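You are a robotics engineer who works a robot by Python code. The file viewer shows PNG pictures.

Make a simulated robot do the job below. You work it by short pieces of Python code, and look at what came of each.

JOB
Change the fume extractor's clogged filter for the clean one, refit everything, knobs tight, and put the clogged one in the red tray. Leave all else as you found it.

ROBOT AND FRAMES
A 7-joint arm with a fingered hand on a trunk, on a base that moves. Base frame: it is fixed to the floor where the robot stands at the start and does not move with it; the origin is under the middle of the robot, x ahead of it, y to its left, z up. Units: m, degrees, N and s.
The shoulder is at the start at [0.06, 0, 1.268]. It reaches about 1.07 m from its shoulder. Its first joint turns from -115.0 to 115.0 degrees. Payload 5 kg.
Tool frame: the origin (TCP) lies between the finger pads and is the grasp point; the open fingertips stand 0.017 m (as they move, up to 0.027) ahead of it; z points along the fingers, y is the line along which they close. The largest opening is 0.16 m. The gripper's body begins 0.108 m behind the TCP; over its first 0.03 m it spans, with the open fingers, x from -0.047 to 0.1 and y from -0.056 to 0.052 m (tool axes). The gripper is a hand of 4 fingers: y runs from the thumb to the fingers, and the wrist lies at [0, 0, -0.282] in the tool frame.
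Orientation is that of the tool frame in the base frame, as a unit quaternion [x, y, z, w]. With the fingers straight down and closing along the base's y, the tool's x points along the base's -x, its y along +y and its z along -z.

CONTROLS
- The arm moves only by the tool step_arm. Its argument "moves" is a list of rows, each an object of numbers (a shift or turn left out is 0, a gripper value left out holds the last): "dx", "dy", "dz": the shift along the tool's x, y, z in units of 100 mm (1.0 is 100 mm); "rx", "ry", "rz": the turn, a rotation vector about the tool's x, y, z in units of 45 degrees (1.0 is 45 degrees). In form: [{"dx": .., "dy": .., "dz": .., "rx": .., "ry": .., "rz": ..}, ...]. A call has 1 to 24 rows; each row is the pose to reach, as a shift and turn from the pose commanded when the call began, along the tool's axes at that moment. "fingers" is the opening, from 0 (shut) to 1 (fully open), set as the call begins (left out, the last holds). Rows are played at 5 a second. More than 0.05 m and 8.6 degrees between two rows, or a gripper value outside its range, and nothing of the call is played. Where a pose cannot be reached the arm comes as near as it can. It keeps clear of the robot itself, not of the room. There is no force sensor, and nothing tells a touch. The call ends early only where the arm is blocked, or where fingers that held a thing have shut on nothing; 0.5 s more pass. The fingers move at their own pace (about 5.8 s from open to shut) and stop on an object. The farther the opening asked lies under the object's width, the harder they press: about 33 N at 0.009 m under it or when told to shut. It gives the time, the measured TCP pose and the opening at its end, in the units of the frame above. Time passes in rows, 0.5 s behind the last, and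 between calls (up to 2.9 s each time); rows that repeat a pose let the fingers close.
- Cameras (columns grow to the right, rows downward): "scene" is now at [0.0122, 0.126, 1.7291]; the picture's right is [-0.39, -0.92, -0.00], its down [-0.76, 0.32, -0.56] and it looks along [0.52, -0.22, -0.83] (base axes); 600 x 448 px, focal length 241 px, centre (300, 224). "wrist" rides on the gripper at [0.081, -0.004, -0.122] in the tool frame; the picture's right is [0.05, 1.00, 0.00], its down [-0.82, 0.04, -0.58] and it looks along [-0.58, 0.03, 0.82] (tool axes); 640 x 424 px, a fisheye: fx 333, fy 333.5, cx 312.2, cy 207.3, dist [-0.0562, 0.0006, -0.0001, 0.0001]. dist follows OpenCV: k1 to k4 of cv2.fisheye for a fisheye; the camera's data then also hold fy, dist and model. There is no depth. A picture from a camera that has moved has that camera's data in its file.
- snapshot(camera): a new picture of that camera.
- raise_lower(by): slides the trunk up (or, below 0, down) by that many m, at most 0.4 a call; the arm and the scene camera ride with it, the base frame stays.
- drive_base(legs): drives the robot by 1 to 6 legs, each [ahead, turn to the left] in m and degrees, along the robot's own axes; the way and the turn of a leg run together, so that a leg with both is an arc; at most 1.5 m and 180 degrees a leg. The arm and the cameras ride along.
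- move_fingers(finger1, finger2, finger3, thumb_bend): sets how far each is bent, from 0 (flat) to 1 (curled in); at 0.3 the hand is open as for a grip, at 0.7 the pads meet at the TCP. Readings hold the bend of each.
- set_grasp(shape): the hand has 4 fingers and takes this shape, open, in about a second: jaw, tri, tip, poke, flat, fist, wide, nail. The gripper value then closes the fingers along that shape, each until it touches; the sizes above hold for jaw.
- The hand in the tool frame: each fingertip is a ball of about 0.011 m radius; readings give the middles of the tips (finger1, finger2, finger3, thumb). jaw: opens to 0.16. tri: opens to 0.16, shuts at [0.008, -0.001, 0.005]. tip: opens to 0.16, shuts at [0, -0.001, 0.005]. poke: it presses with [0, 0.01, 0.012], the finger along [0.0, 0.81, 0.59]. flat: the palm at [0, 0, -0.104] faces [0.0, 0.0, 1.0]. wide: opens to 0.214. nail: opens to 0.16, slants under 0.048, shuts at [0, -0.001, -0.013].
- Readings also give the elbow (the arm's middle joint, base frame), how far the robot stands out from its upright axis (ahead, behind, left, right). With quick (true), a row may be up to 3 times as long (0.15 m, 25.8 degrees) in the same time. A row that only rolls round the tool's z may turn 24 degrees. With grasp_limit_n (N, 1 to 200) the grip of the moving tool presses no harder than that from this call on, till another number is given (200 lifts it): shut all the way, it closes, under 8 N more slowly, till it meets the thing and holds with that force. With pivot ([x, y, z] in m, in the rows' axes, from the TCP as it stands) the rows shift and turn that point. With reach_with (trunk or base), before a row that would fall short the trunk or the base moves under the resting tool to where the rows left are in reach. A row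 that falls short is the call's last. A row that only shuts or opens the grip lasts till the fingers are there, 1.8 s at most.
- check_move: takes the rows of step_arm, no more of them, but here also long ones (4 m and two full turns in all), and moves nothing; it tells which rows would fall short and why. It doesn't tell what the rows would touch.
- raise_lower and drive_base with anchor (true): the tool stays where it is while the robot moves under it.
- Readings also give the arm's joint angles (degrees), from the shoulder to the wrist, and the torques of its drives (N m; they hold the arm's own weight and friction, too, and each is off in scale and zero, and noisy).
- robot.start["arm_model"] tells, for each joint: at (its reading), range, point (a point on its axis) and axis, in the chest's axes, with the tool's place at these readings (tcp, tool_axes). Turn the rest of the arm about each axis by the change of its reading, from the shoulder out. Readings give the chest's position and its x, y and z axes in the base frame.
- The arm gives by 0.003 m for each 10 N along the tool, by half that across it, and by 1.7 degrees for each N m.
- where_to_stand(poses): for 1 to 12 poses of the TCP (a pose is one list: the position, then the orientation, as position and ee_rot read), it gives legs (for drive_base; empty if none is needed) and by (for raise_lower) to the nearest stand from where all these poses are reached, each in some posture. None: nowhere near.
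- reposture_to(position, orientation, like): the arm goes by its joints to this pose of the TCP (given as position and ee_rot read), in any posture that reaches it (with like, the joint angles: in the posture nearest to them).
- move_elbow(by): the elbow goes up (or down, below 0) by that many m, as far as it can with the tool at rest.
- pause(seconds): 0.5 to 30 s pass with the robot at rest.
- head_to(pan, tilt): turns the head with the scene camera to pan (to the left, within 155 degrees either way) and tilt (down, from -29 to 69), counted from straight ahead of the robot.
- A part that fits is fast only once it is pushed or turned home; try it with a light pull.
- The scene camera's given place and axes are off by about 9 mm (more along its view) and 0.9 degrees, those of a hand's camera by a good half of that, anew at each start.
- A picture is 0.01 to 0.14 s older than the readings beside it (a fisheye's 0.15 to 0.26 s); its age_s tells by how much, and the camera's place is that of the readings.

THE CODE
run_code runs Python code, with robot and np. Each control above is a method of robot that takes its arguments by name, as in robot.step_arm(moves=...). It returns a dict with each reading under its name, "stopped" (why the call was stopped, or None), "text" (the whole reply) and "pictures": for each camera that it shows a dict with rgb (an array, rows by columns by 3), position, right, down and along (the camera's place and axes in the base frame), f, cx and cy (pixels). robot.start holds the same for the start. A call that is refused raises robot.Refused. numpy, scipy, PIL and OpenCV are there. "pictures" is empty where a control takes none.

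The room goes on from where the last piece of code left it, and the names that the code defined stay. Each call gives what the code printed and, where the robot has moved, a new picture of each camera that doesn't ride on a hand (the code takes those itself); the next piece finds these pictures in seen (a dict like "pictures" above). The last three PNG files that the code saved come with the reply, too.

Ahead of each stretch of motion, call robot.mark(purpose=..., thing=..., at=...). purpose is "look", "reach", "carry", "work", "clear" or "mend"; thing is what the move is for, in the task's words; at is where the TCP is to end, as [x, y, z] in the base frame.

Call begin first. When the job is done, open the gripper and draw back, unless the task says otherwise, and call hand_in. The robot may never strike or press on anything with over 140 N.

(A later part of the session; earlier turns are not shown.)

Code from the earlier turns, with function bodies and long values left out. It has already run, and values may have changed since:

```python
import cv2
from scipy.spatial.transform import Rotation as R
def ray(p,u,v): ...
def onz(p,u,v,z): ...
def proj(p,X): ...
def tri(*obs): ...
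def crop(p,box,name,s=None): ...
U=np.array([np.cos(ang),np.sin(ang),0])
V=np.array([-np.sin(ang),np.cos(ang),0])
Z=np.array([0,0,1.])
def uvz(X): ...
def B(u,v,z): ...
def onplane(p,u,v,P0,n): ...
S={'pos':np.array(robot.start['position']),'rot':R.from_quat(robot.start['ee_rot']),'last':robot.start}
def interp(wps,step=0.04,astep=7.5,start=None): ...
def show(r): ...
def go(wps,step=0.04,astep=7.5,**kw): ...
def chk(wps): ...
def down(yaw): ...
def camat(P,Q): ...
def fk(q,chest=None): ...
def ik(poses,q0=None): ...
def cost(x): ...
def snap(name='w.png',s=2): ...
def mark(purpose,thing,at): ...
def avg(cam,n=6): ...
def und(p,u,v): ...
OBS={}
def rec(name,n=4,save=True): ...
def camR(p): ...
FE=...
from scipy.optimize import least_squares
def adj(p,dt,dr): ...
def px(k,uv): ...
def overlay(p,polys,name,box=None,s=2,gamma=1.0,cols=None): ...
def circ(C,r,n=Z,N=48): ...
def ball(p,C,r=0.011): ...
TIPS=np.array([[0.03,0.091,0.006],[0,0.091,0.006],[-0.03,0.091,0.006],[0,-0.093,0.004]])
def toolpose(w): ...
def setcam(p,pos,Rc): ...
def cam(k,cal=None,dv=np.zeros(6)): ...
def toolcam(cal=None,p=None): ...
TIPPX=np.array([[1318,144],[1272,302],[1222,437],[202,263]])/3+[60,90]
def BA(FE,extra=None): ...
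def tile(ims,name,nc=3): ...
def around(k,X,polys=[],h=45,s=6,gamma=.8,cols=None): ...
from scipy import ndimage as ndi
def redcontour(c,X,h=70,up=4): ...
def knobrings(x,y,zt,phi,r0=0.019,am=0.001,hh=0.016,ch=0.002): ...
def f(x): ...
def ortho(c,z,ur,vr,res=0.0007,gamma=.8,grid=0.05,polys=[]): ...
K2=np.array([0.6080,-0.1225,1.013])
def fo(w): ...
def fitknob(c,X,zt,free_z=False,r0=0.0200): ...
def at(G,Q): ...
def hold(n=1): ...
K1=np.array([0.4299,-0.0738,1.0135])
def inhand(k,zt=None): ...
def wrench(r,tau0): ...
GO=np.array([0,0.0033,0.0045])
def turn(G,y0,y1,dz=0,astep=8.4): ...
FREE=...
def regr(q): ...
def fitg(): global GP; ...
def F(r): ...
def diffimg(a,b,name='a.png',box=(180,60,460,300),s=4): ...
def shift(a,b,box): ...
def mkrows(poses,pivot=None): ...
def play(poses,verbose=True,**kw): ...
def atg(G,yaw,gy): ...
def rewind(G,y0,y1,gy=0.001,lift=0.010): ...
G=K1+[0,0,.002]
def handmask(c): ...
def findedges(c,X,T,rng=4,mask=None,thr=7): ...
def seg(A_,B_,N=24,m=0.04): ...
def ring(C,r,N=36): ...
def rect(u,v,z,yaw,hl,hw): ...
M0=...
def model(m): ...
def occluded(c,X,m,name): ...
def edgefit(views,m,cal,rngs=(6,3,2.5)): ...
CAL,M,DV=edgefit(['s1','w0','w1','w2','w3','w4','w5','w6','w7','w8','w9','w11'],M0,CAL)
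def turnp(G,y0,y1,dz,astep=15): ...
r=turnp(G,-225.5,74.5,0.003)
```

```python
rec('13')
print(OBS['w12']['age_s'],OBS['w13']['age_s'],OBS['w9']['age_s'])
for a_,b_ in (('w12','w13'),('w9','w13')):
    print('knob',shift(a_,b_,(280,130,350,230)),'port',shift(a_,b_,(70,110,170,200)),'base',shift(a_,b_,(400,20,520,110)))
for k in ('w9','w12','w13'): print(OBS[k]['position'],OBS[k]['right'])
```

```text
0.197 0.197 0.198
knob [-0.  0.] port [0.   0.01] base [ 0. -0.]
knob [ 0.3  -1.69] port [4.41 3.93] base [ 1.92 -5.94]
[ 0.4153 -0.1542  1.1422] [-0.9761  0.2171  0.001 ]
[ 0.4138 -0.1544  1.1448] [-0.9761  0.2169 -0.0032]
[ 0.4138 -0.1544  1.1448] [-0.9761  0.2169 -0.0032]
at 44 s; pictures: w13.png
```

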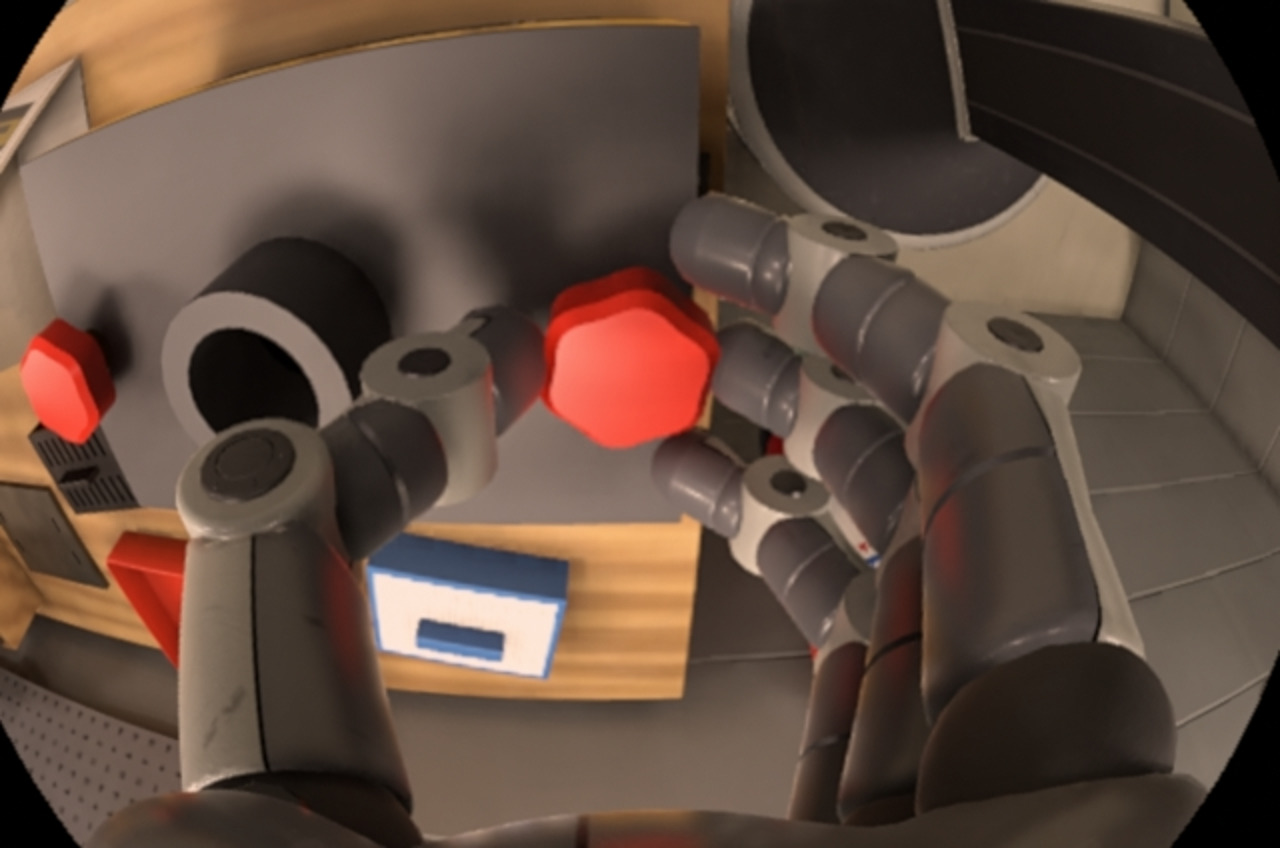

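```python
r=play([at(K1+[0,0,.0062],74.5),at(K1+[0,0,.007],74.5)]);F(r)
rec('14')
for a_,b_ in (('w9','w14'),('w13','w14')):
    print('knob',shift(a_,b_,(280,130,350,230)),'port',shift(a_,b_,(70,110,170,200)),'base',shift(a_,b_,(400,20,520,110)))
```

```text
t 44.8 stopped None pos [ 0.432  -0.0753  1.0224] uvz [0.4366 0.0414 1.0224] err mm [-1.1 -0.6 -2.6] rot err [0.25 0.05 0.19] open 0.0285
  q [74.5, 44.5, 74.0, 133.5, -76.5, 59.4, -138.6] tau [0.07, -16.75, 10.44, -7.84, -0.15, 0.12, 0.02] bend [0.66, 0.6, 0.66, 0.63]
  ext F base [-0.9  0.8 -6.5] tool [-0.5  1.1  6.5] Mz 0.04
knob [ 0.23 -2.05] port [ 2.94 -4.21] base [1.06 0.28]
knob [-0.04 -0.39] port [-1.43 -8.11] base [-0.88  6.15]
at 45 s; pictures: scene, w14.png
```

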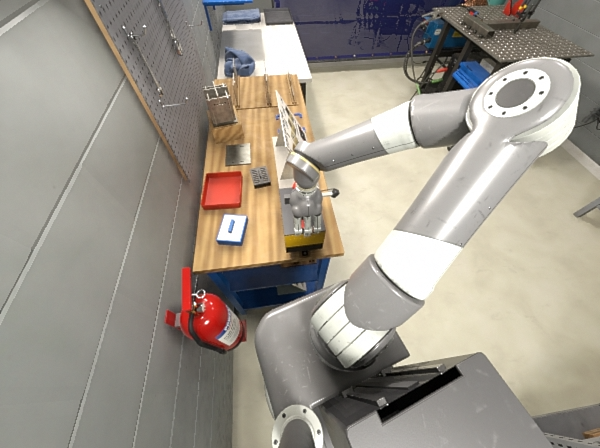

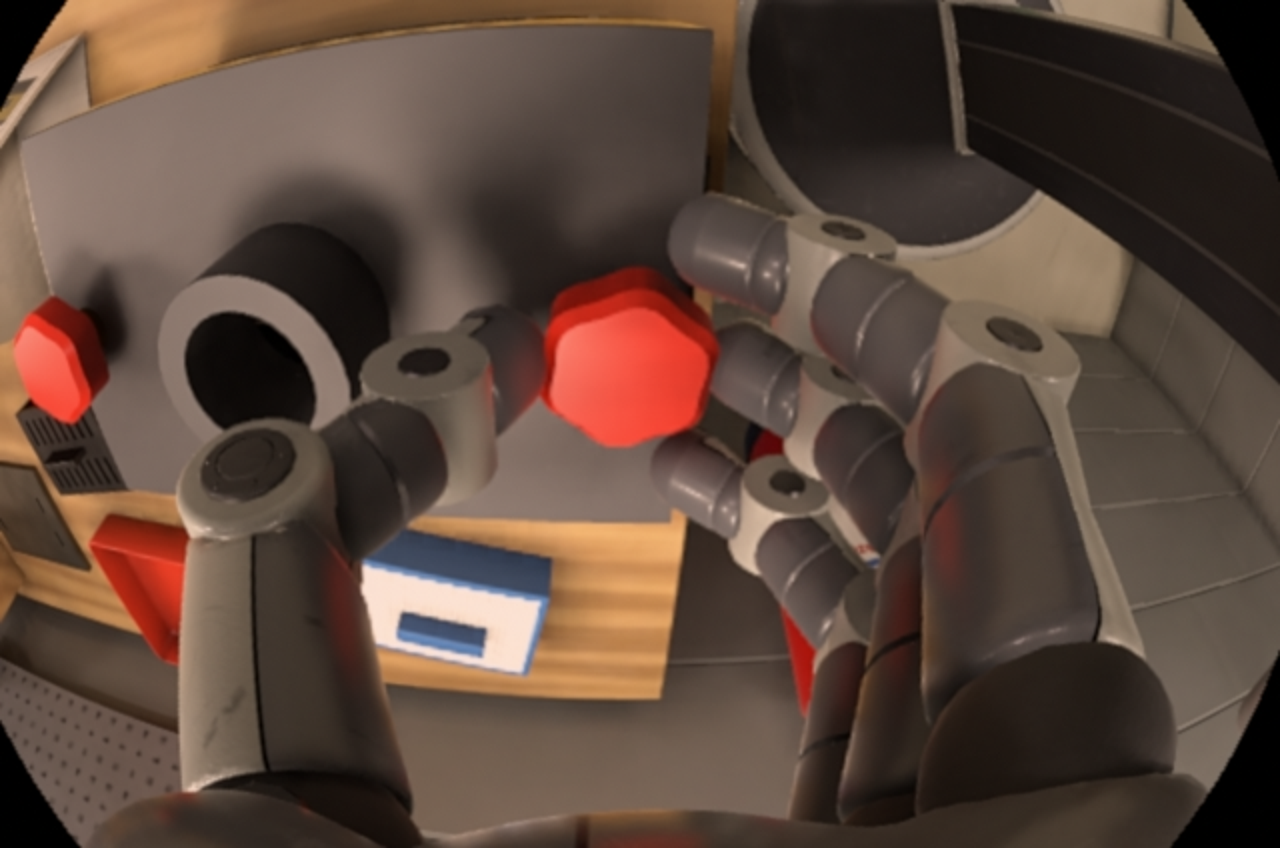

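```python
def redcontour(c,X,h=70,up=4,thr=0.36):
    u,v=proj(c,X)[0].round().astype(int);x0,y0=max(0,u-h),max(0,v-h)
    im=c['rgb'][y0:v+h,x0:u+h].astype(np.float32);im=cv2.resize(im,None,fx=up,fy=up,interpolation=cv2.INTER_CUBIC)
    s=(im[...,0]-im[...,1])/(im[...,0]+im[...,1]+10)
    m=ndi.binary_fill_holes(((s>thr)&(im[...,0]-im[...,1]>48))|((im[...,0]-im[...,1]>90)&(im[...,1]-im[...,2]<30)));lab,n=ndi.label(ndi.binary_opening(m,iterations=10));l=lab[(v-y0)*up,(u-x0)*up]
    cs,_=cv2.findContours((lab==l).astype(np.uint8),cv2.RETR_EXTERNAL,cv2.CHAIN_APPROX_NONE)
    return (max(cs,key=len)[:,0,:]+.5)/up+[x0,y0]
def yaws(y0,y1,astep):
    sg=np.sign(y1-y0);a0=y0+sg*12;a1=y1-sg*10;n=int(np.ceil(abs(a1-a0)/astep))
    return [y0+sg*4]+list(np.linspace(a0,a1,n+1))+[y1-sg*2.5,y1]
FAST=[True]
def stroke(G,y0,y1,dz,pull=0.0):
    def mk(astep):
        ys=yaws(y0,y1,astep);n=len(ys)
        return [at(np.array(G)+[0,0,dz*(y-y0)/(y1-y0)+pull*max(0,i-(n-4))/3],y) for i,y in enumerate(ys)]
    if FAST[0]:
        try: return play(mk(15),pivot=GO)
        except robot.Refused as e: print('refused',e);FAST[0]=False
    return play(mk(8.4))
NP=[15]
def nrec(save=False):
    NP[0]+=1;rec(str(NP[0]),save=save);return 'w%d'%NP[0]
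def release(w=0.052):
    r=play(hold(1),fingers=fo(w),verbose=False)
    assert r['opening']>w-0.005,r['text']
    FREE.append((r['joint angles'],r['joint torques']));return r
def nearest(ph,target): return ph+60*np.round((target-ph)/60)
G=K1+[0,0,.003]
release();o=fitknob(cam(nrec()),K1,G[2]+.0085,True,0.020);print(o)
y0=nearest(o[2],-235)
r=play(rewind(G,74.5,y0,gy=0.002));FREE.append((r['joint angles'],r['joint torques']));fitg()
r=play(hold(1),fingers=fo(0.026));F(r)
r=stroke(G,y0,80,0.002,0.003);F(r);print(y0,nrec(True))
```

```text
[ 0.4291 -0.0724  6.7127  1.0231  0.3457]
t 50.4 stopped None pos [ 0.4313 -0.0734  1.0201] uvz [0.4354 0.043  1.0201] err mm [-0.2 -0.8 -0.9] rot err [ 0.1  -0.05 -0.05] open 0.0525
  q [36.0, 19.1, 26.9, 133.6, -26.0, 35.2, 138.6] tau [0.65, -17.35, 2.51, -7.52, 0.13, 0.09, -0.05] bend [0.57, 0.57, 0.57, 0.57]
grav res [0.3965 0.3743 0.2085 0.1624 0.0457 0.076  0.0332]
t 51.5 stopped None pos [ 0.4344 -0.0709  1.0175] uvz [0.4377 0.0462 1.0175] err mm [ 2.9  1.7 -3.5] rot err [-0.15 -0.05 -0.16] open 0.032
  q [35.6, 19.3, 26.8, 133.4, -26.3, 35.2, 139.0] tau [1.86, -16.77, -0.18, -5.96, -0.46, 1.63, 0.01] bend [0.69, 0.6, 0.69, 0.62]
  ext F base [ 5.6  4.5 -2.8] tool [-0.3 -7.2  2.8] Mz 0.04
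t 56.8 stopped None pos [ 0.4334 -0.0754  1.0231] uvz [0.4379 0.0416 1.0231] err mm [ 0.3 -1.  -2.9] rot err [ 0.19  0.31 -0.02] open 0.0283
  q [74.6, 44.5, 74.5, 133.3, -76.6, 60.1, -144.5] tau [0.41, -17.19, 10.58, -7.97, -0.22, -0.2, 0.06] bend [0.66, 0.6, 0.66, 0.63]
  ext F base [-1.8  0.5 -5.5] tool [-0.2  1.9  5.5] Mz 0.08
-233.2873170451325 w17
at 57 s; pictures: scene, w17.png
```

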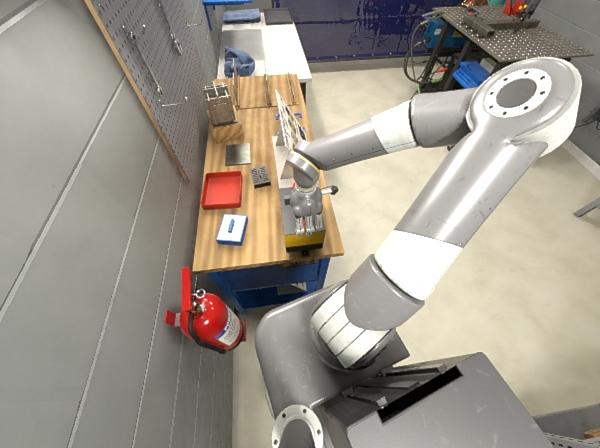

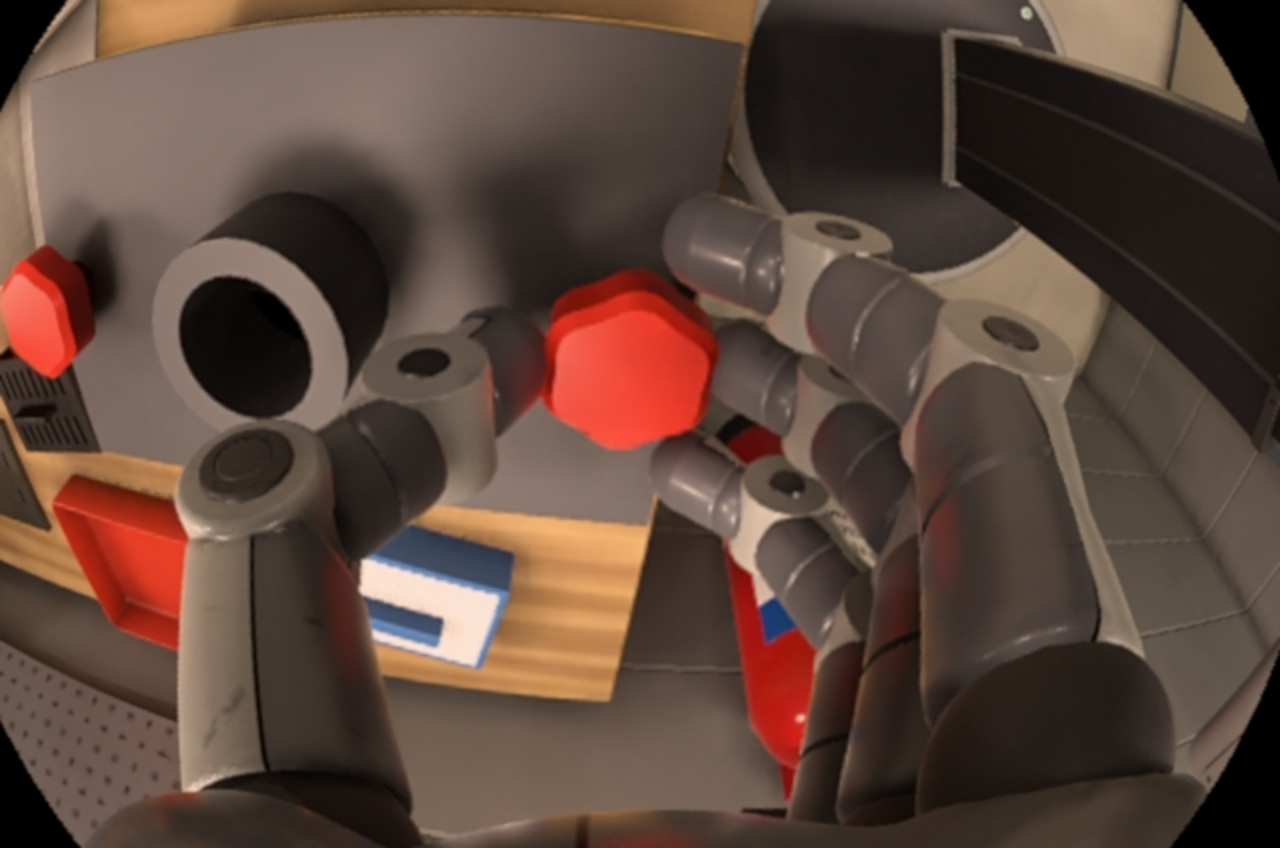

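```python
def unstroke(K,zoff,ycur,yend=80,ystart=-235):
    G=K+[0,0,zoff]
    release();o=fitknob(cam(nrec()),K,G[2]+.0085,True,0.020);print('knob',o)
    y0=nearest(o[2],ystart)
    r=play(rewind(G,ycur,y0,gy=0.002),verbose=False);FREE.append((r['joint angles'],r['joint torques']));fitg()
    print('knob',fitknob(cam(nrec()),K,G[2]+.0085,True,0.020))
    r=play(hold(1),fingers=fo(0.026));F(r)
    r=stroke(G,y0,yend,0.0013,0.003);F(r);print(y0,nrec(True));return r
r=unstroke(K1,0.004,80)
```

```text
knob [ 0.4307 -0.0725 13.6514  1.0246  0.4867]
grav res [0.3846 0.4289 0.1993 0.1559 0.0466 0.0716 0.0344]
knob [ 0.431  -0.0732 13.6965  1.0238  0.318 ]
t 63.4 stopped None pos [ 0.4341 -0.0698  1.0208] uvz [0.4371 0.0472 1.0208] err mm [ 2.8  2.6 -1.2] rot err [-0.38  0.29 -0.19] open 0.0317
  q [36.9, 19.4, 28.7, 133.4, -28.3, 35.7, 133.9] tau [2.37, -17.32, -0.54, -5.87, -0.67, 1.56, -0.02] bend [0.7, 0.59, 0.7, 0.62]
  ext F base [ 5.7  5.8 -3. ] tool [-0.2 -8.2  2.9] Mz 0.01
t 68.5 stopped None pos [ 0.4337 -0.0764  1.0267] uvz [0.4385 0.0407 1.0267] err mm [ 0.6 -2.   0.4] rot err [ 0.18  0.15 -0.02] open 0.03
  q [74.9, 45.0, 74.9, 133.2, -76.8, 60.7, -144.7] tau [-0.27, -15.76, 8.94, -6.09, 0.03, 0.1, -0.01] bend [0.67, 0.59, 0.67, 0.63]
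  ext F base [-0.4 -0.1  1. ] tool [ 0.1  0.4 -1. ] Mz 0.01
-226.34861509739648 w20
at 68 s; pictures: scene, w20.png
```

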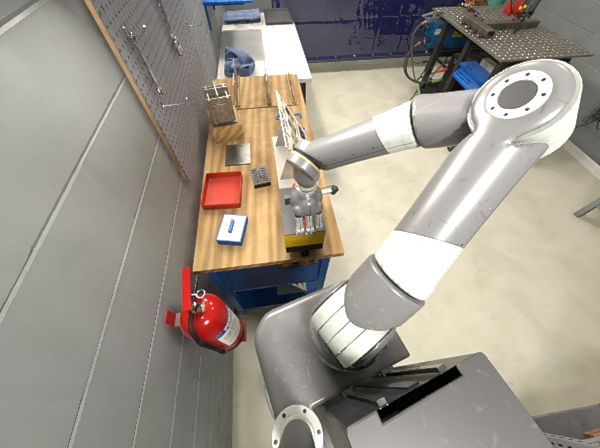

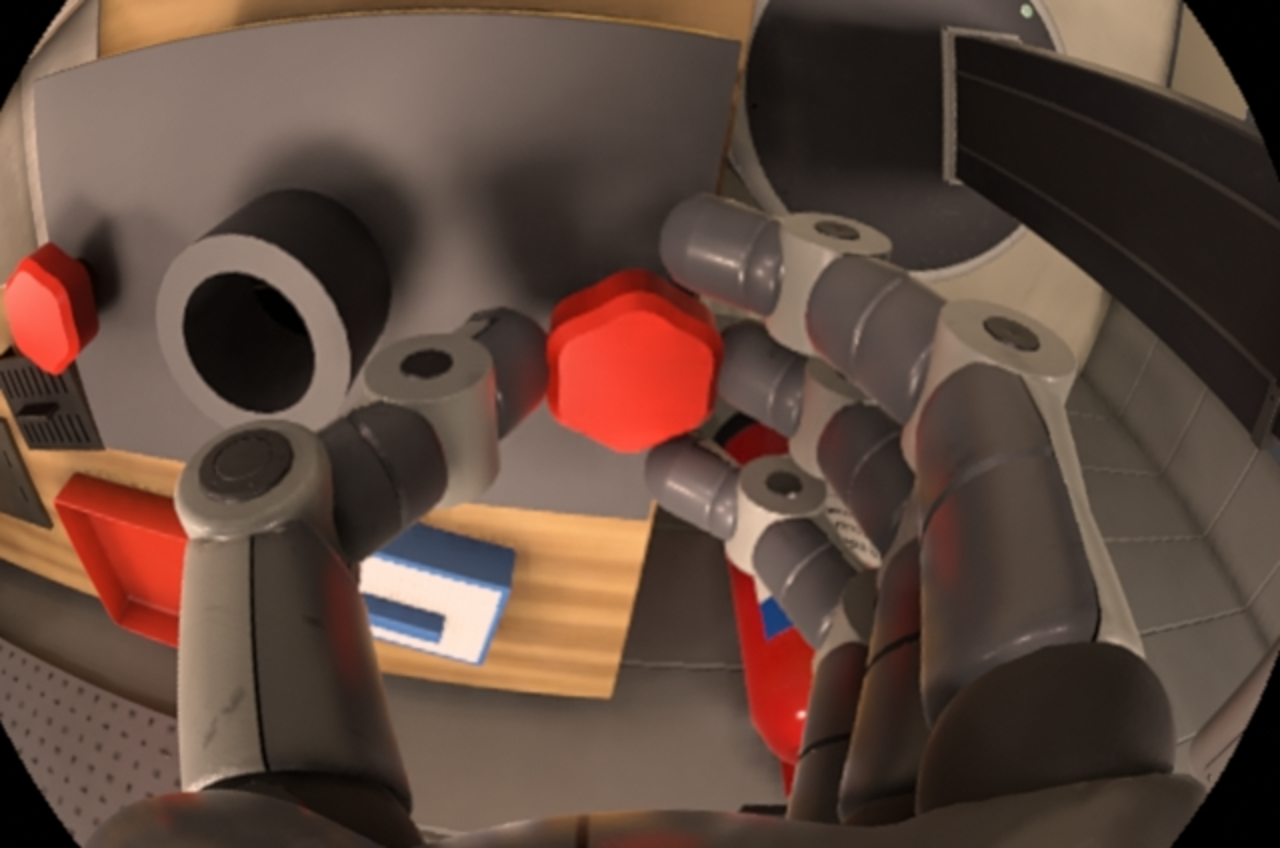

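```python
PK1=B(0.430,0.425,0.875);PK2=B(0.425,0.335,0.875)
mark('carry','near knob',PK1)
r=go([at(K1+[0,0,.014],80)],step=0.002);Wr=F(r)
if abs(Wr[2])<4:
    r=go([at(K1+[0,0,.030],80)+(0.005,),at(K1+[0,0,.055],80)+(0.012,),at(K1+[0,0,.057],80)]);F(r)
k=nrec(True);inhand(k)
sc=cam('s'+k[1:]);around(sc,K1,h=40,s=10).save('a.png')
```

```text
t 69.5 stopped None pos [ 0.4329 -0.0745  1.0318] uvz [0.4372 0.0424 1.0318] err mm [-0.2 -0.1 -0.2] rot err [0.18 0.15 0.14] open 0.03
  q [75.6, 44.4, 76.0, 133.2, -75.9, 61.2, -145.3] tau [0.87, -16.02, 9.26, -6.24, 0.18, 0.22, 0.06] bend [0.67, 0.59, 0.67, 0.63]
  ext F base [ 0.5  0.3 -1.4] tool [-0.4 -0.4  1.4] Mz 0.08
t 71.3 stopped None pos [ 0.4334 -0.0745  1.0744] uvz [0.4377 0.0425 1.0744] err mm [ 0.3 -0.1 -0.6] rot err [0.18 0.15 0.14] open 0.0301
  q [80.6, 41.3, 83.2, 131.9, -70.5, 65.7, -151.4] tau [0.48, -13.96, 9.29, -7.88, 0.17, 0.27, -0.11] bend [0.67, 0.59, 0.67, 0.63]
  ext F base [ 0.7  0.2 -2.6] tool [-0.4 -0.6  2.6] Mz -0.08
knob [ 0.4293 -0.0726 18.41    1.0766  1.0178] top in tool [-0.0011  0.0043 -0.0022]
at 71 s; pictures: scene, w21.png, a.png
```

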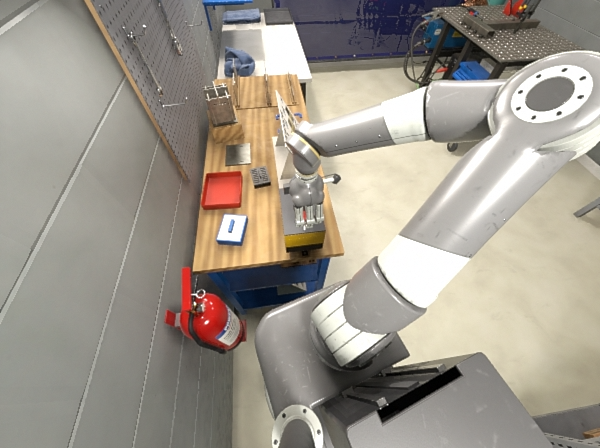

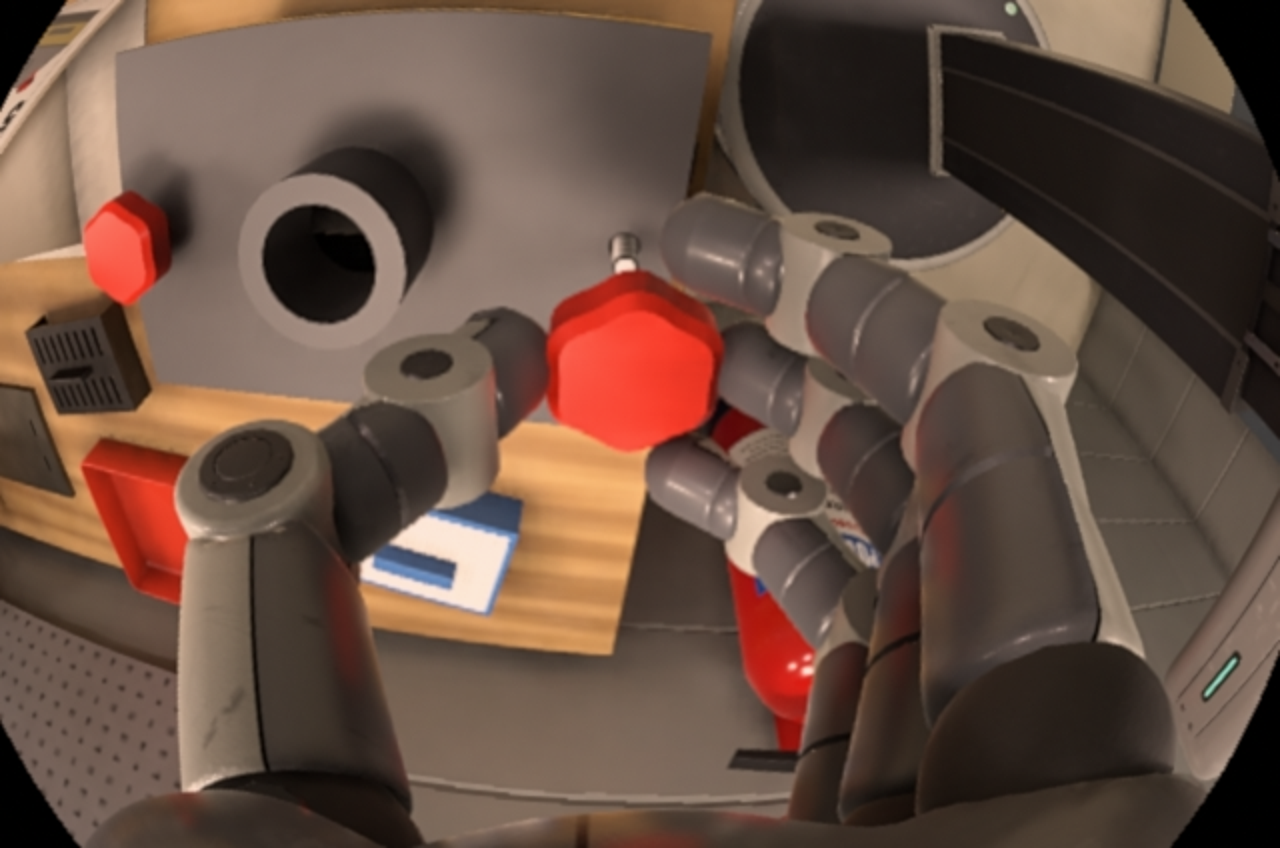

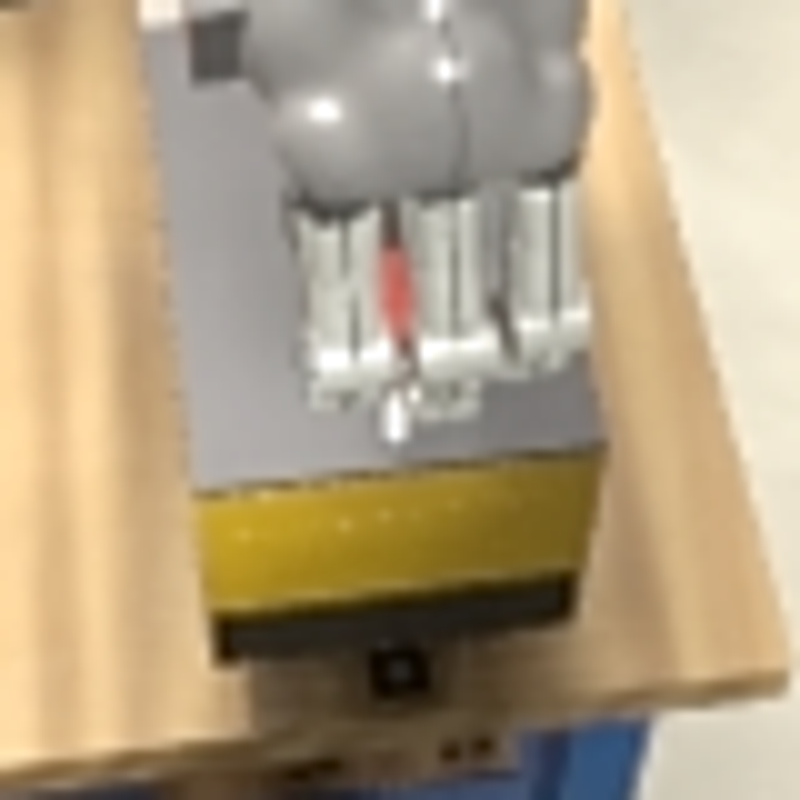

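```python
X,e=tri((cam('w5'),535/2,750/2),(cam('w21'),733/2,760/2));print('lever',uvz(X),e)
overlay(cam('s1'),[[X]]+[np.array([B(.3,.3,z),B(.3,.48,z)]) for z in (.9,1.0)]+[np.array([B(-.2,v,0),B(.35,v,0)]) for v in (.48,.52)],'a.png',box=(140,230,290,400),s=6)
print(uvz(onz(cam('s1'),232,447,0)),uvz(onz(cam('w5'),620/2,316/2,0)),uvz(onz(cam('w2'),812/2,200/2,0)))
```

```text
lever [0.2607 0.5398 0.9301] [0.0019, 0.0019]
[-0.2517  0.4962  0.    ] [0.1773 0.5159 0.    ] [0.3253 0.5167 0.    ]
at 71 s; pictures: a.png
```

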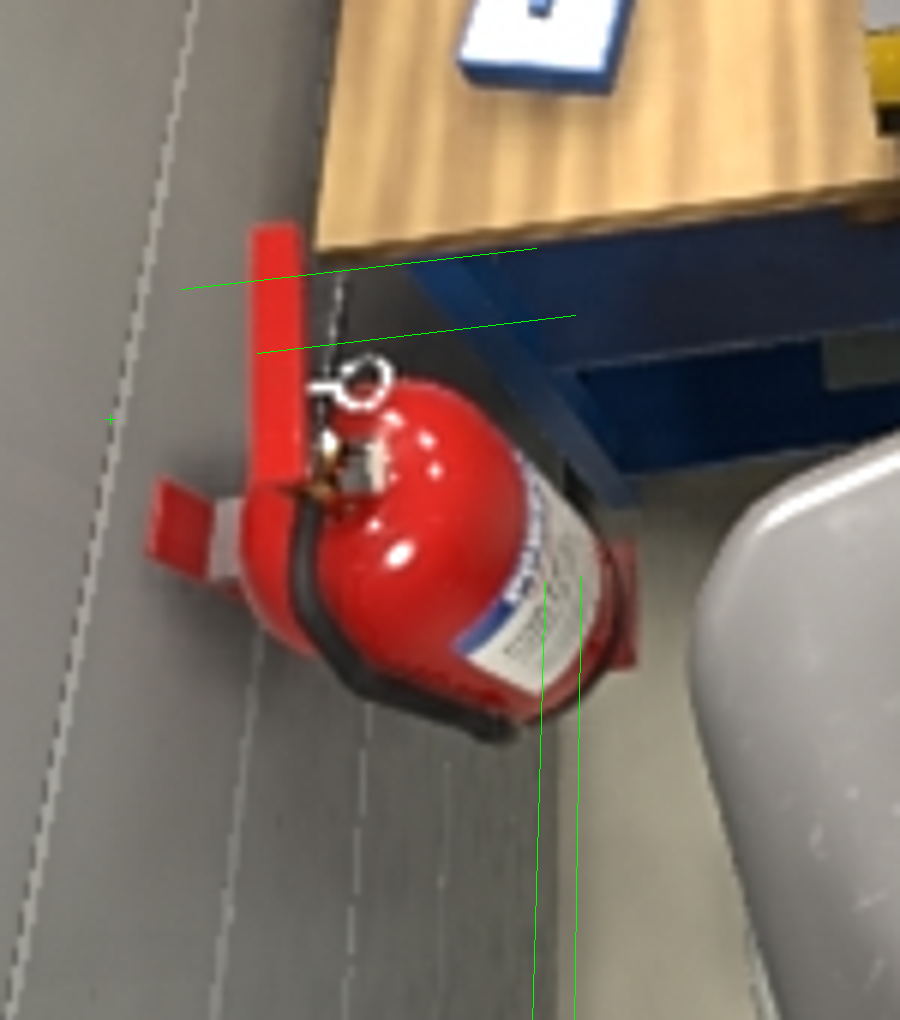

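```python
print(uvz(onplane(cam('w5'),535/2,750/2,B(0,.425,0),V)),uvz(onplane(cam('s1'),185.7,267.5,B(0,.425,0),V)))
X,e=tri((cam('s1'),185.7,267.5),(cam('w2'),1152/2,500/2));print(uvz(X),e)
def handballs(width,shape='jaw'):
    out=[]
    for i,x in enumerate((.03,0,-.03,0)):
        sgn=1 if i<3 else -1;y=width/2+.011
        t=np.array([x,sgn*y-.001,.006 if i<3 else .004]);dip=np.array([x,(0.026+0.72*y) if i<3 else -(0.018+0.78*y),-0.018]);pip=np.array([x,sgn*(0.056+0.25*y),-0.056]);base=np.array([x,sgn*0.043,-0.11])
        for A_,B_,r1,r2 in ((t,dip,.011,.014),(dip,pip,.014,.016),(pip,base,.016,.02)):
            for s_ in np.linspace(0,1,5): out.append(np.r_[A_+(B_-A_)*s_,r1+(r2-r1)*s_])
    out+=[[0.087,-.004,-.127,.02],[0.095,-.004,-.14,.025],[0.06,0,-.16,.02],[0,0,-.16,.056],[0,0,-.22,.045],[0,0,-.282,.055]]
    return np.array(out)
BOX={'housing':(.526,.0425,.92,0,.110,.075,.0735),'port':(.526,.0425,1.01,0,.026,.026,.018),'clean':(.543,.325,.87,-.21,.062,.049,.02),'grey':(.84,.20,.865,.17,.055,.042,.02),
 'wall':(.6,.61,1.2,0,1.,.1,1.),'lever':(.26,.425,1.0,0,.07,.015,.075),'trayN':(.68,.38,.87,0,.005,.085,.02),'trayF':(.78,.297,.87,0,.105,.005,.02)}
for i,s_ in enumerate(np.linspace(0,1,25)): BOX['plac%d'%i]=(.945,-.0735+.15*s_,.85+.265*s_,0,.205,.004,.006)
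def clear(poses,width,skip=(),extra=None):
    hb=handballs(width);best={}
    if extra is not None: hb=np.vstack([hb,extra])
    for P,Q in poses:
        X=P+Q.apply(hb[:,:3]);X=np.stack([X@U,X@V,X[:,2]],1)
        for n,(u,v,z,yw,a_,b_,c_) in BOX.items():
            if n in skip: continue
            L=R.from_euler('z',-yw).apply(X-[u,v,z]);dd=(np.linalg.norm(np.maximum(abs(L)-[a_,b_,c_],0),axis=1)-hb[:,3]).min();n=n.rstrip('0123456789') if n[:4]=='plac' else n
            best[n]=min(best.get(n,9),dd)
    return {n:round(float(v),3) for n,v in best.items() if v<0.07}
for uv,yaw in [((.425,.415),75),((.425,.41),60),((.425,.40),30),((.42,.39),0),((.42,.32),75),((.42,.32),30),((.42,.315),-15),((.42,.315),-28)]:
    print(uv,yaw,clear([at(B(*uv,.872),yaw)],.052))
print(clear([at(K2,y) for y in range(-240,90,10)],.052))
```

```text
[0.3032 0.425  0.9853] [0.3163 0.425  1.0289]
[0.2784 0.3917 1.0787] [0.015, 0.015]
(0.425, 0.415) 75 {'clean': 0.02, 'wall': 0.039, 'lever': 0.017}
(0.425, 0.41) 60 {'clean': 0.008, 'wall': 0.039, 'lever': 0.015}
(0.425, 0.4) 30 {'clean': 0.012, 'wall': 0.029, 'lever': 0.014}
(0.42, 0.39) 0 {'clean': 0.034, 'wall': 0.036, 'lever': 0.027}
(0.42, 0.32) 75 {'clean': -0.005, 'lever': 0.05}
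(0.42, 0.32) 30 {'clean': 0.004, 'lever': 0.049}
(0.42, 0.315) -15 {'clean': 0.023, 'lever': 0.052}
(0.42, 0.315) -28 {'clean': 0.012, 'lever': 0.056}
{'housing': 0.007, 'port': -0.002, 'plac': 0.023}
at 71 s; pictures: none, as the robot has not moved
```

```python
from scipy.interpolate import PchipInterpolator
def path(pts,yw,gy=None,step=0.03,astep=8.3,tilt=None,off=None):
    # smooth path of the grip point through pts with the yaws yw; eased at both ends
    pts=np.array(pts,float);yw=np.array(yw,float);tl=np.zeros(len(yw)) if tilt is None else np.array(tilt,float)
    D=np.c_[pts,yw,tl];L=lambda D:np.maximum(np.linalg.norm(np.diff(D[:,:3],axis=0),axis=1)/step,np.linalg.norm(np.diff(D[:,3:],axis=0),axis=1)/astep)+1e-6
    s=np.r_[0,np.cumsum(L(D))];ss=np.linspace(0,s[-1],600);DD=PchipInterpolator(s,D)(ss);s2=np.r_[0,np.cumsum(L(DD))]
    n=max(3,int(np.ceil(s2[-1]+2.5)));v=np.ones(n);v[0]=.35;v[1]=.75;v[-1]=.1;v[-2]=min(v[-2],.45);v[-3]=min(v[-3],.85)
    t=np.cumsum(v)/v.sum()*s2[-1];out=[]
    o=(GO if gy is None else np.array([0,gy,.0045])) if off is None else np.array(off)
    for x in np.stack([np.interp(t,s2,DD[:,i]) for i in range(5)],1):
        Q=down(x[3])*R.from_euler('y',-x[4],degrees=True);out.append((x[:3]-Q.apply(o),Q))
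    return out
def cur(gy=None,off=None): return S['pos']+S['rot'].apply((GO if gy is None else np.array([0,gy,.0045])) if off is None else np.array(off))
def chkp(poses):
    n=int(np.ceil(len(poses)/20));r=robot.check_move(moves=mkrows(poses[::-n][::-1]));print(r['text'].split('\n')[0]);return 'every row' in r['text']
PK1=B(.43,.395,.875)
ps=path([cur(),B(.435,.18,1.06),B(.44,.32,1.0),B(.43,.395,.925)],[80,-40,-150,-185])
print(len(ps),clear(ps,.037))
if chkp(ps):
    mark('carry','near knob',PK1+[0,0,.004]);r=play(ps);F(r);FREE.append((r['joint angles'],r['joint torques']));k=nrec(True);print(k)
```

```text
35 {'housing': 0.059, 'port': 0.043, 'clean': 0.031, 'wall': 0.033, 'lever': 0.045}
every row is in reach
t 79.1 stopped None pos [0.519  0.2712 0.9273] uvz [0.429  0.3985 0.9273] err mm [-0.3  0.4 -2.2] rot err [-0.1   0.35 -0.07] open 0.0301
  q [-13.8, 45.2, 21.0, 105.3, -37.6, 39.8, 136.8] tau [0.12, -26.84, 4.51, -7.78, 0.08, 0.05, -0.02] bend [0.67, 0.59, 0.67, 0.63]
  ext F base [-0.1 -0.3  0.4] tool [-0.   0.3 -0.4] Mz 0.0
w22
at 79 s; pictures: scene, w22.png
```

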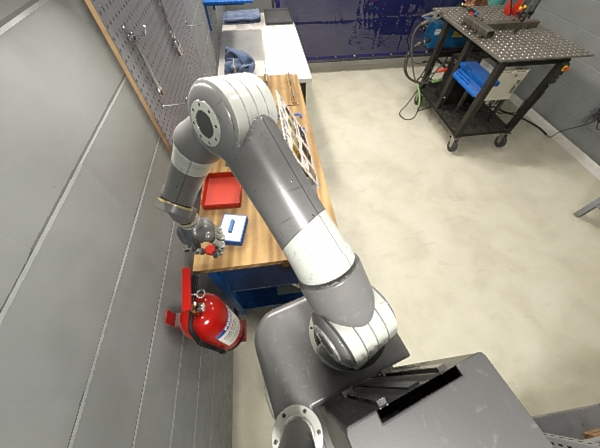

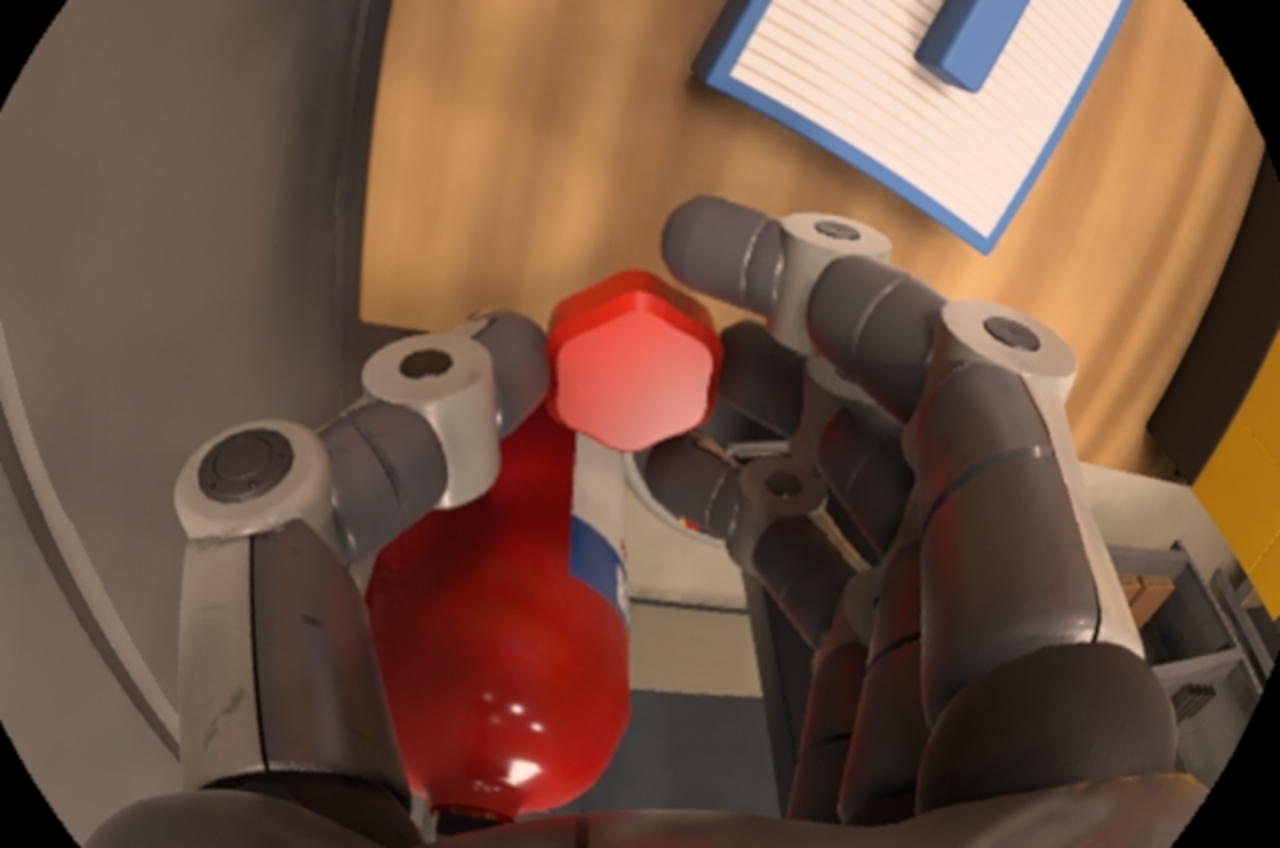

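```python
import warnings;warnings.filterwarnings('ignore')
for n,uv in dict(c2=(360,320),fA=(705,84),fB=(987,255)).items():
    X,e=tri((cam('w22'),uv[0]/2,uv[1]/2),*[(cam(k),*px(k,q)) for k,q in FE[n].items() if k not in('s1','w0')]);print(n,uvz(X),e)
M0.update(bz=.85,bvb=.48,fz=.887,fu=.544,fv=.324,fhl=.061,fhw=.048,pro=.0286,pri=.0195,pz=1.028)
CAL,M,DV=edgefit(['s1','w2','w3','w4','w5','w6','w7','w9','w11','w20','w21','w22'],{**M,**{k:M0[k] for k in ('bz','bvb','fz','fu','fv','fhl','fhw')}},CAL,rngs=(5,3,2.5))
ims=[overlay(cam(k,CAL,DV[k]),[e[0] for e in model(M).values()],None,s=2) for k in ('w22','w21')];tile(ims,'a.png',1)
```

```text
c2 [0.3891 0.4809 0.8509] [0.0027, 0.0027]
fA [0.4936 0.3895 0.884 ] [0.0026, 0.002, 0.0045]
fB [0.4722 0.2926 0.8835] [0.0015, 0.001, 0.0024]
s1 157 med 0.21 [ 0. -0.  0. -0.  0. -0.]
w2 226 med 0.25 [ 0.5  0.1 -0.   2.5  0.8  1.7]
w3 194 med 0.24 [ 0.2 -0.3  1.1 -1.6  1.  -3. ]
w4 129 med 0.24 [ 0.4  1.  -0.5  1.3  0.  -2.9]
w5 151 med 0.26 [ 0.4  0.9 -0.1 -1.2  0.6 -3.4]
w6 107 med 0.44 [ 0.1 -0.7  0.1  1.7 -0.3  2.9]
w7 120 med 0.05 [-0.6 -0.1 -0.6 -0.8 -1.2  0. ]
w9 112 med 0.25 [ 0.3 -0.8 -0.6 -0.3 -0.9  3.4]
w11 116 med 0.28 [-0.3  0.3  1.4  1.9  0.2  0.9]
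w20 122 med 0.21 [-0.3  0.7 -0.4 -1.8 -0.7  0.2]
w21 138 med 0.23 [-0.5 -0.8 -0.3 -1.9  0.7  0.7]
w22 29 med 0.24 [-0.1 -0.2 -0.1 -0.2 -0.2 -0.3]
tips [[0.3, -1.0], [-0.5, -1.4], [-0.5, -1.5], [-3.7, 1.8]]
[-0.0036  0.0016 -0.0017 -0.0041  0.0054  0.0102 -0.0012  0.0044 -0.0008
 -0.0116  0.0073 -0.007 ] [0.0004 0.0003 0.0011 0.001  0.0012 0.0015 0.0036 0.0062 0.0029 0.0065
 0.0036 0.0035]
{'lu': (0.5267, 0.0003), 'lv': (0.0429, 0.0003), 'lz': (0.993, 0.0012), 'lyaw': (0.0031, 0.0021), 'lhl': (0.1097, 0.0004), 'lhw': (0.0747, 0.0002), 'pz': (1.0275, 0.0012), 'pro': (0.0287, 0.0001), 'pri': (0.0195, 0.0001), 'bz': (0.8491, 0.0013), 'bu': (0.3877, 0.0005), 'bvf': (-0.1182, 0.0005), 'bvb': (0.4823, 0.0007), 'byaw': (0.0052, 0.0019), 'fu': (0.5437, 0.0005), 'fv': (0.3251, 0.0005), 'fz': (0.8871, 0.0012), 'fyaw': (-0.2138, 0.0035), 'fhl': (0.06, 0.0002), 'fhw': (0.046, 0.0003)}
at 79 s; pictures: a.png
```

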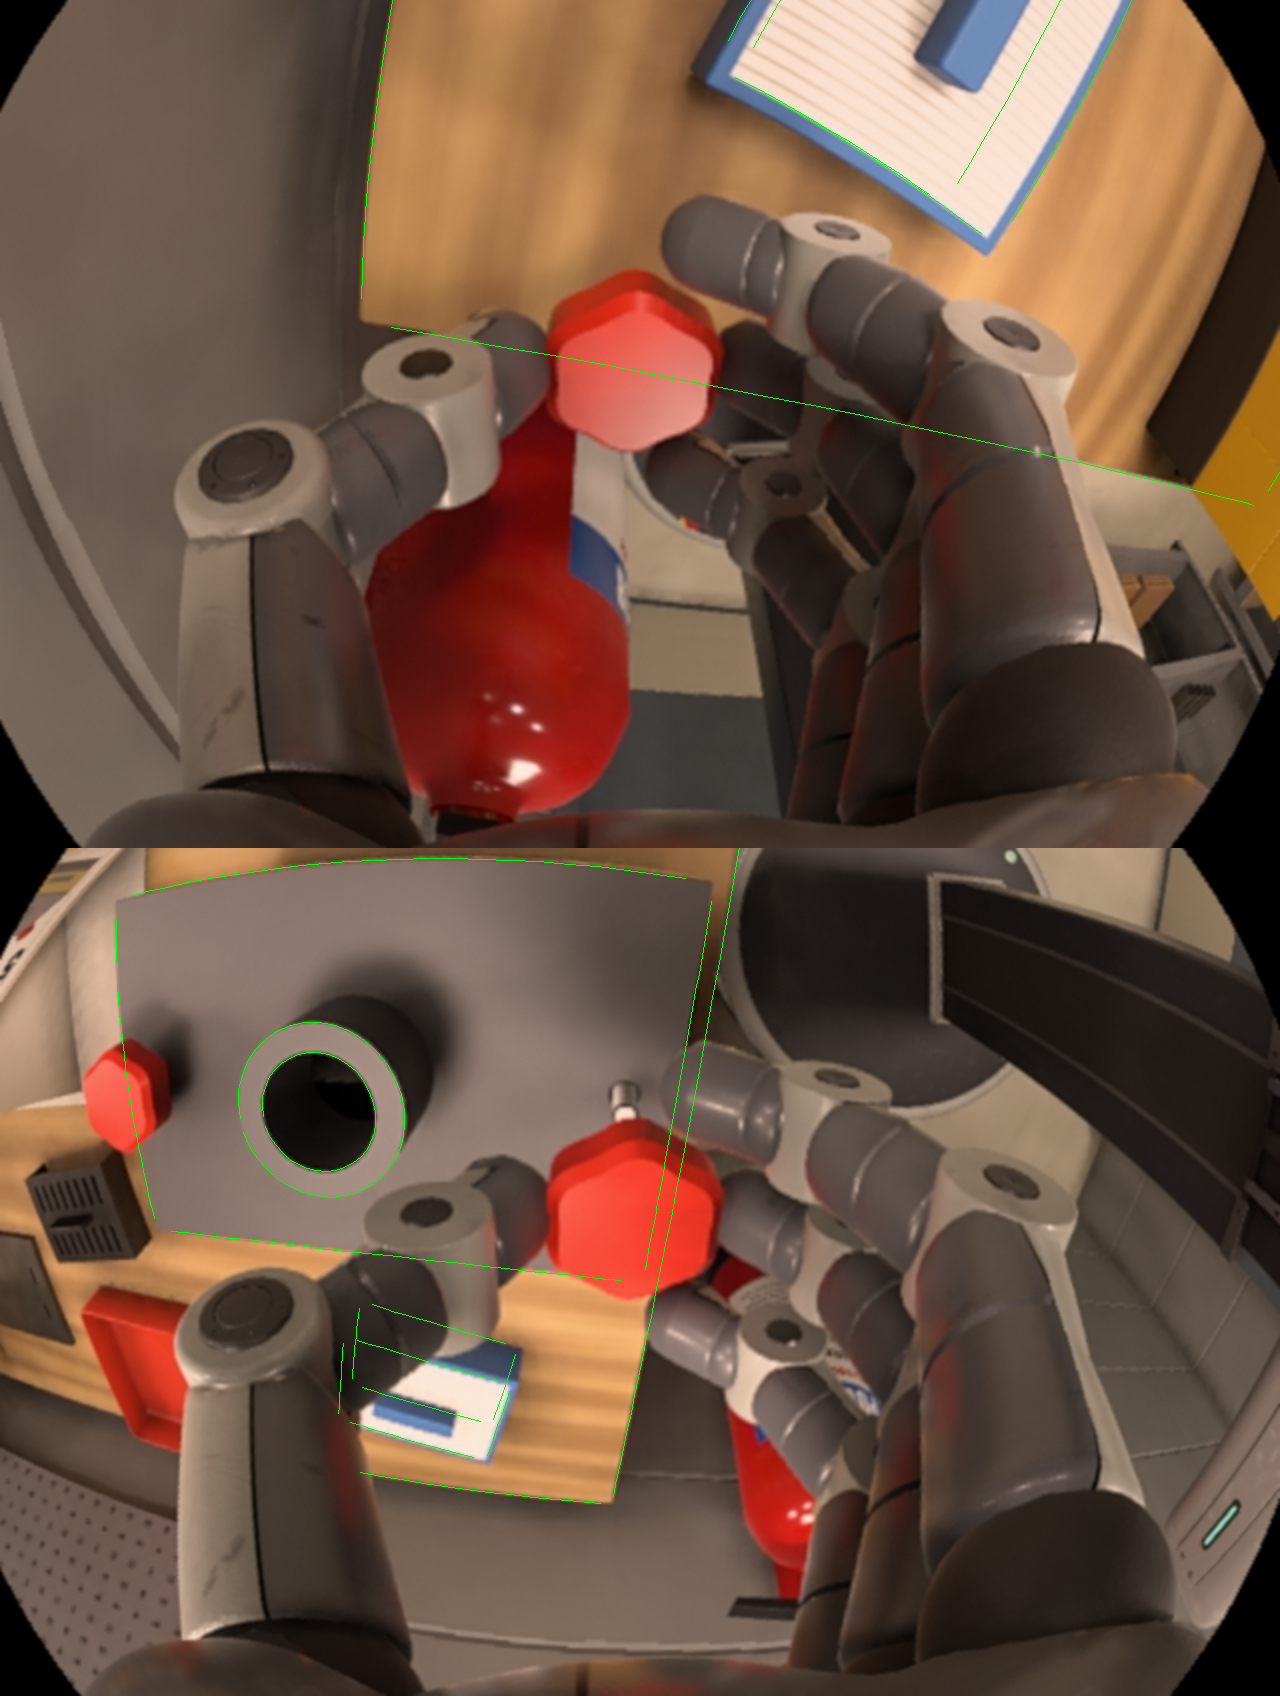

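```python
fitg()
PK1=B(.43,.395,.870)
r=play(path([cur(),PK1+[0,0,.0005]],[-185,-185],step=.009));F(r)
k=nrec(True);inhand(k)
```

```text
grav res [0.3717 0.4143 0.1929 0.1507 0.0457 0.0727 0.0333]
t 81.2 stopped None pos [0.5201 0.2704 0.8751] uvz [0.4303 0.3981 0.8751] err mm [ 0.8 -0.4  0.1] rot err [0.02 0.46 0.04] open 0.0302
  q [-15.4, 51.3, 18.8, 103.8, -39.9, 34.7, 141.0] tau [-0.24, -24.9, 3.58, -6.8, 0.07, -0.05, -0.06] bend [0.67, 0.6, 0.67, 0.63]
  ext F base [-1.  -0.6  6. ] tool [-0.9  0.7 -6. ] Mz -0.02
knob [ 0.5169  0.2667 49.9211  0.8737  3.653 ] top in tool [-0.0026  0.0036  0.0019]
at 81 s; pictures: scene, w23.png
```

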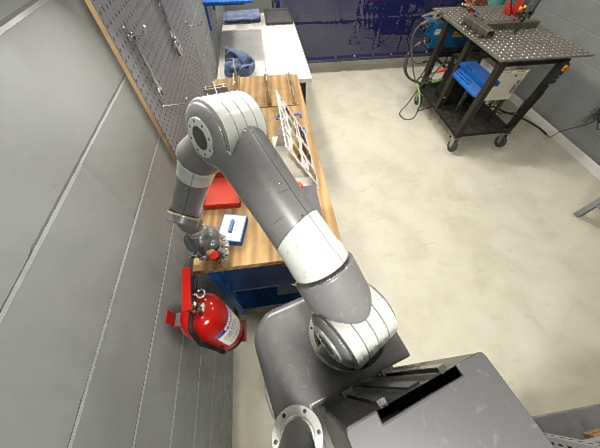

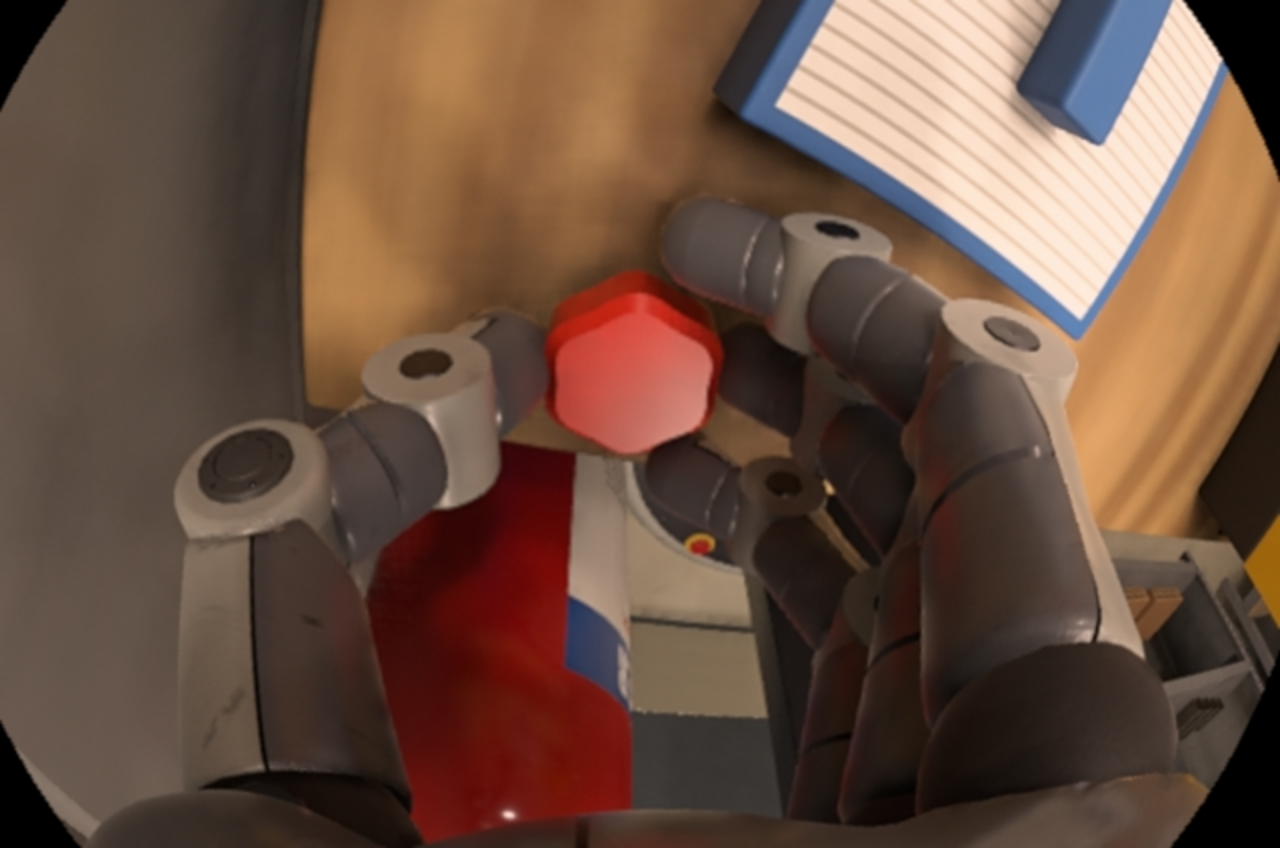

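```python
mark('clear','near knob',PK1+[0,0,.06])
r=release(0.054);k=nrec(True);print(fitknob(cam(k),PK1,.877,True,.02))
ims=[]
for k in ('2','5','9','21','4','1'):
    c=cam('s'+k);P,Q=OBS['w'+k]['P'],OBS['w'+k]['Q'];hb=handballs(.04)[-6:]
    ims.append(around(c,P+Q.apply([.06,0,-.13]),[ball(c,P+Q.apply(h[:3]),h[3]) for h in hb[:2]],h=33,s=8))
tile(ims,'a.png')
print(uvz(onplane(cam('s1'),285.4,146.4,B(.7425,0,0),U)))
```

```text
[ 0.518   0.2665 54.3887  0.8771  1.1207]
[0.7425 0.0766 1.1123]
at 83 s; pictures: scene, w24.png, a.png
```

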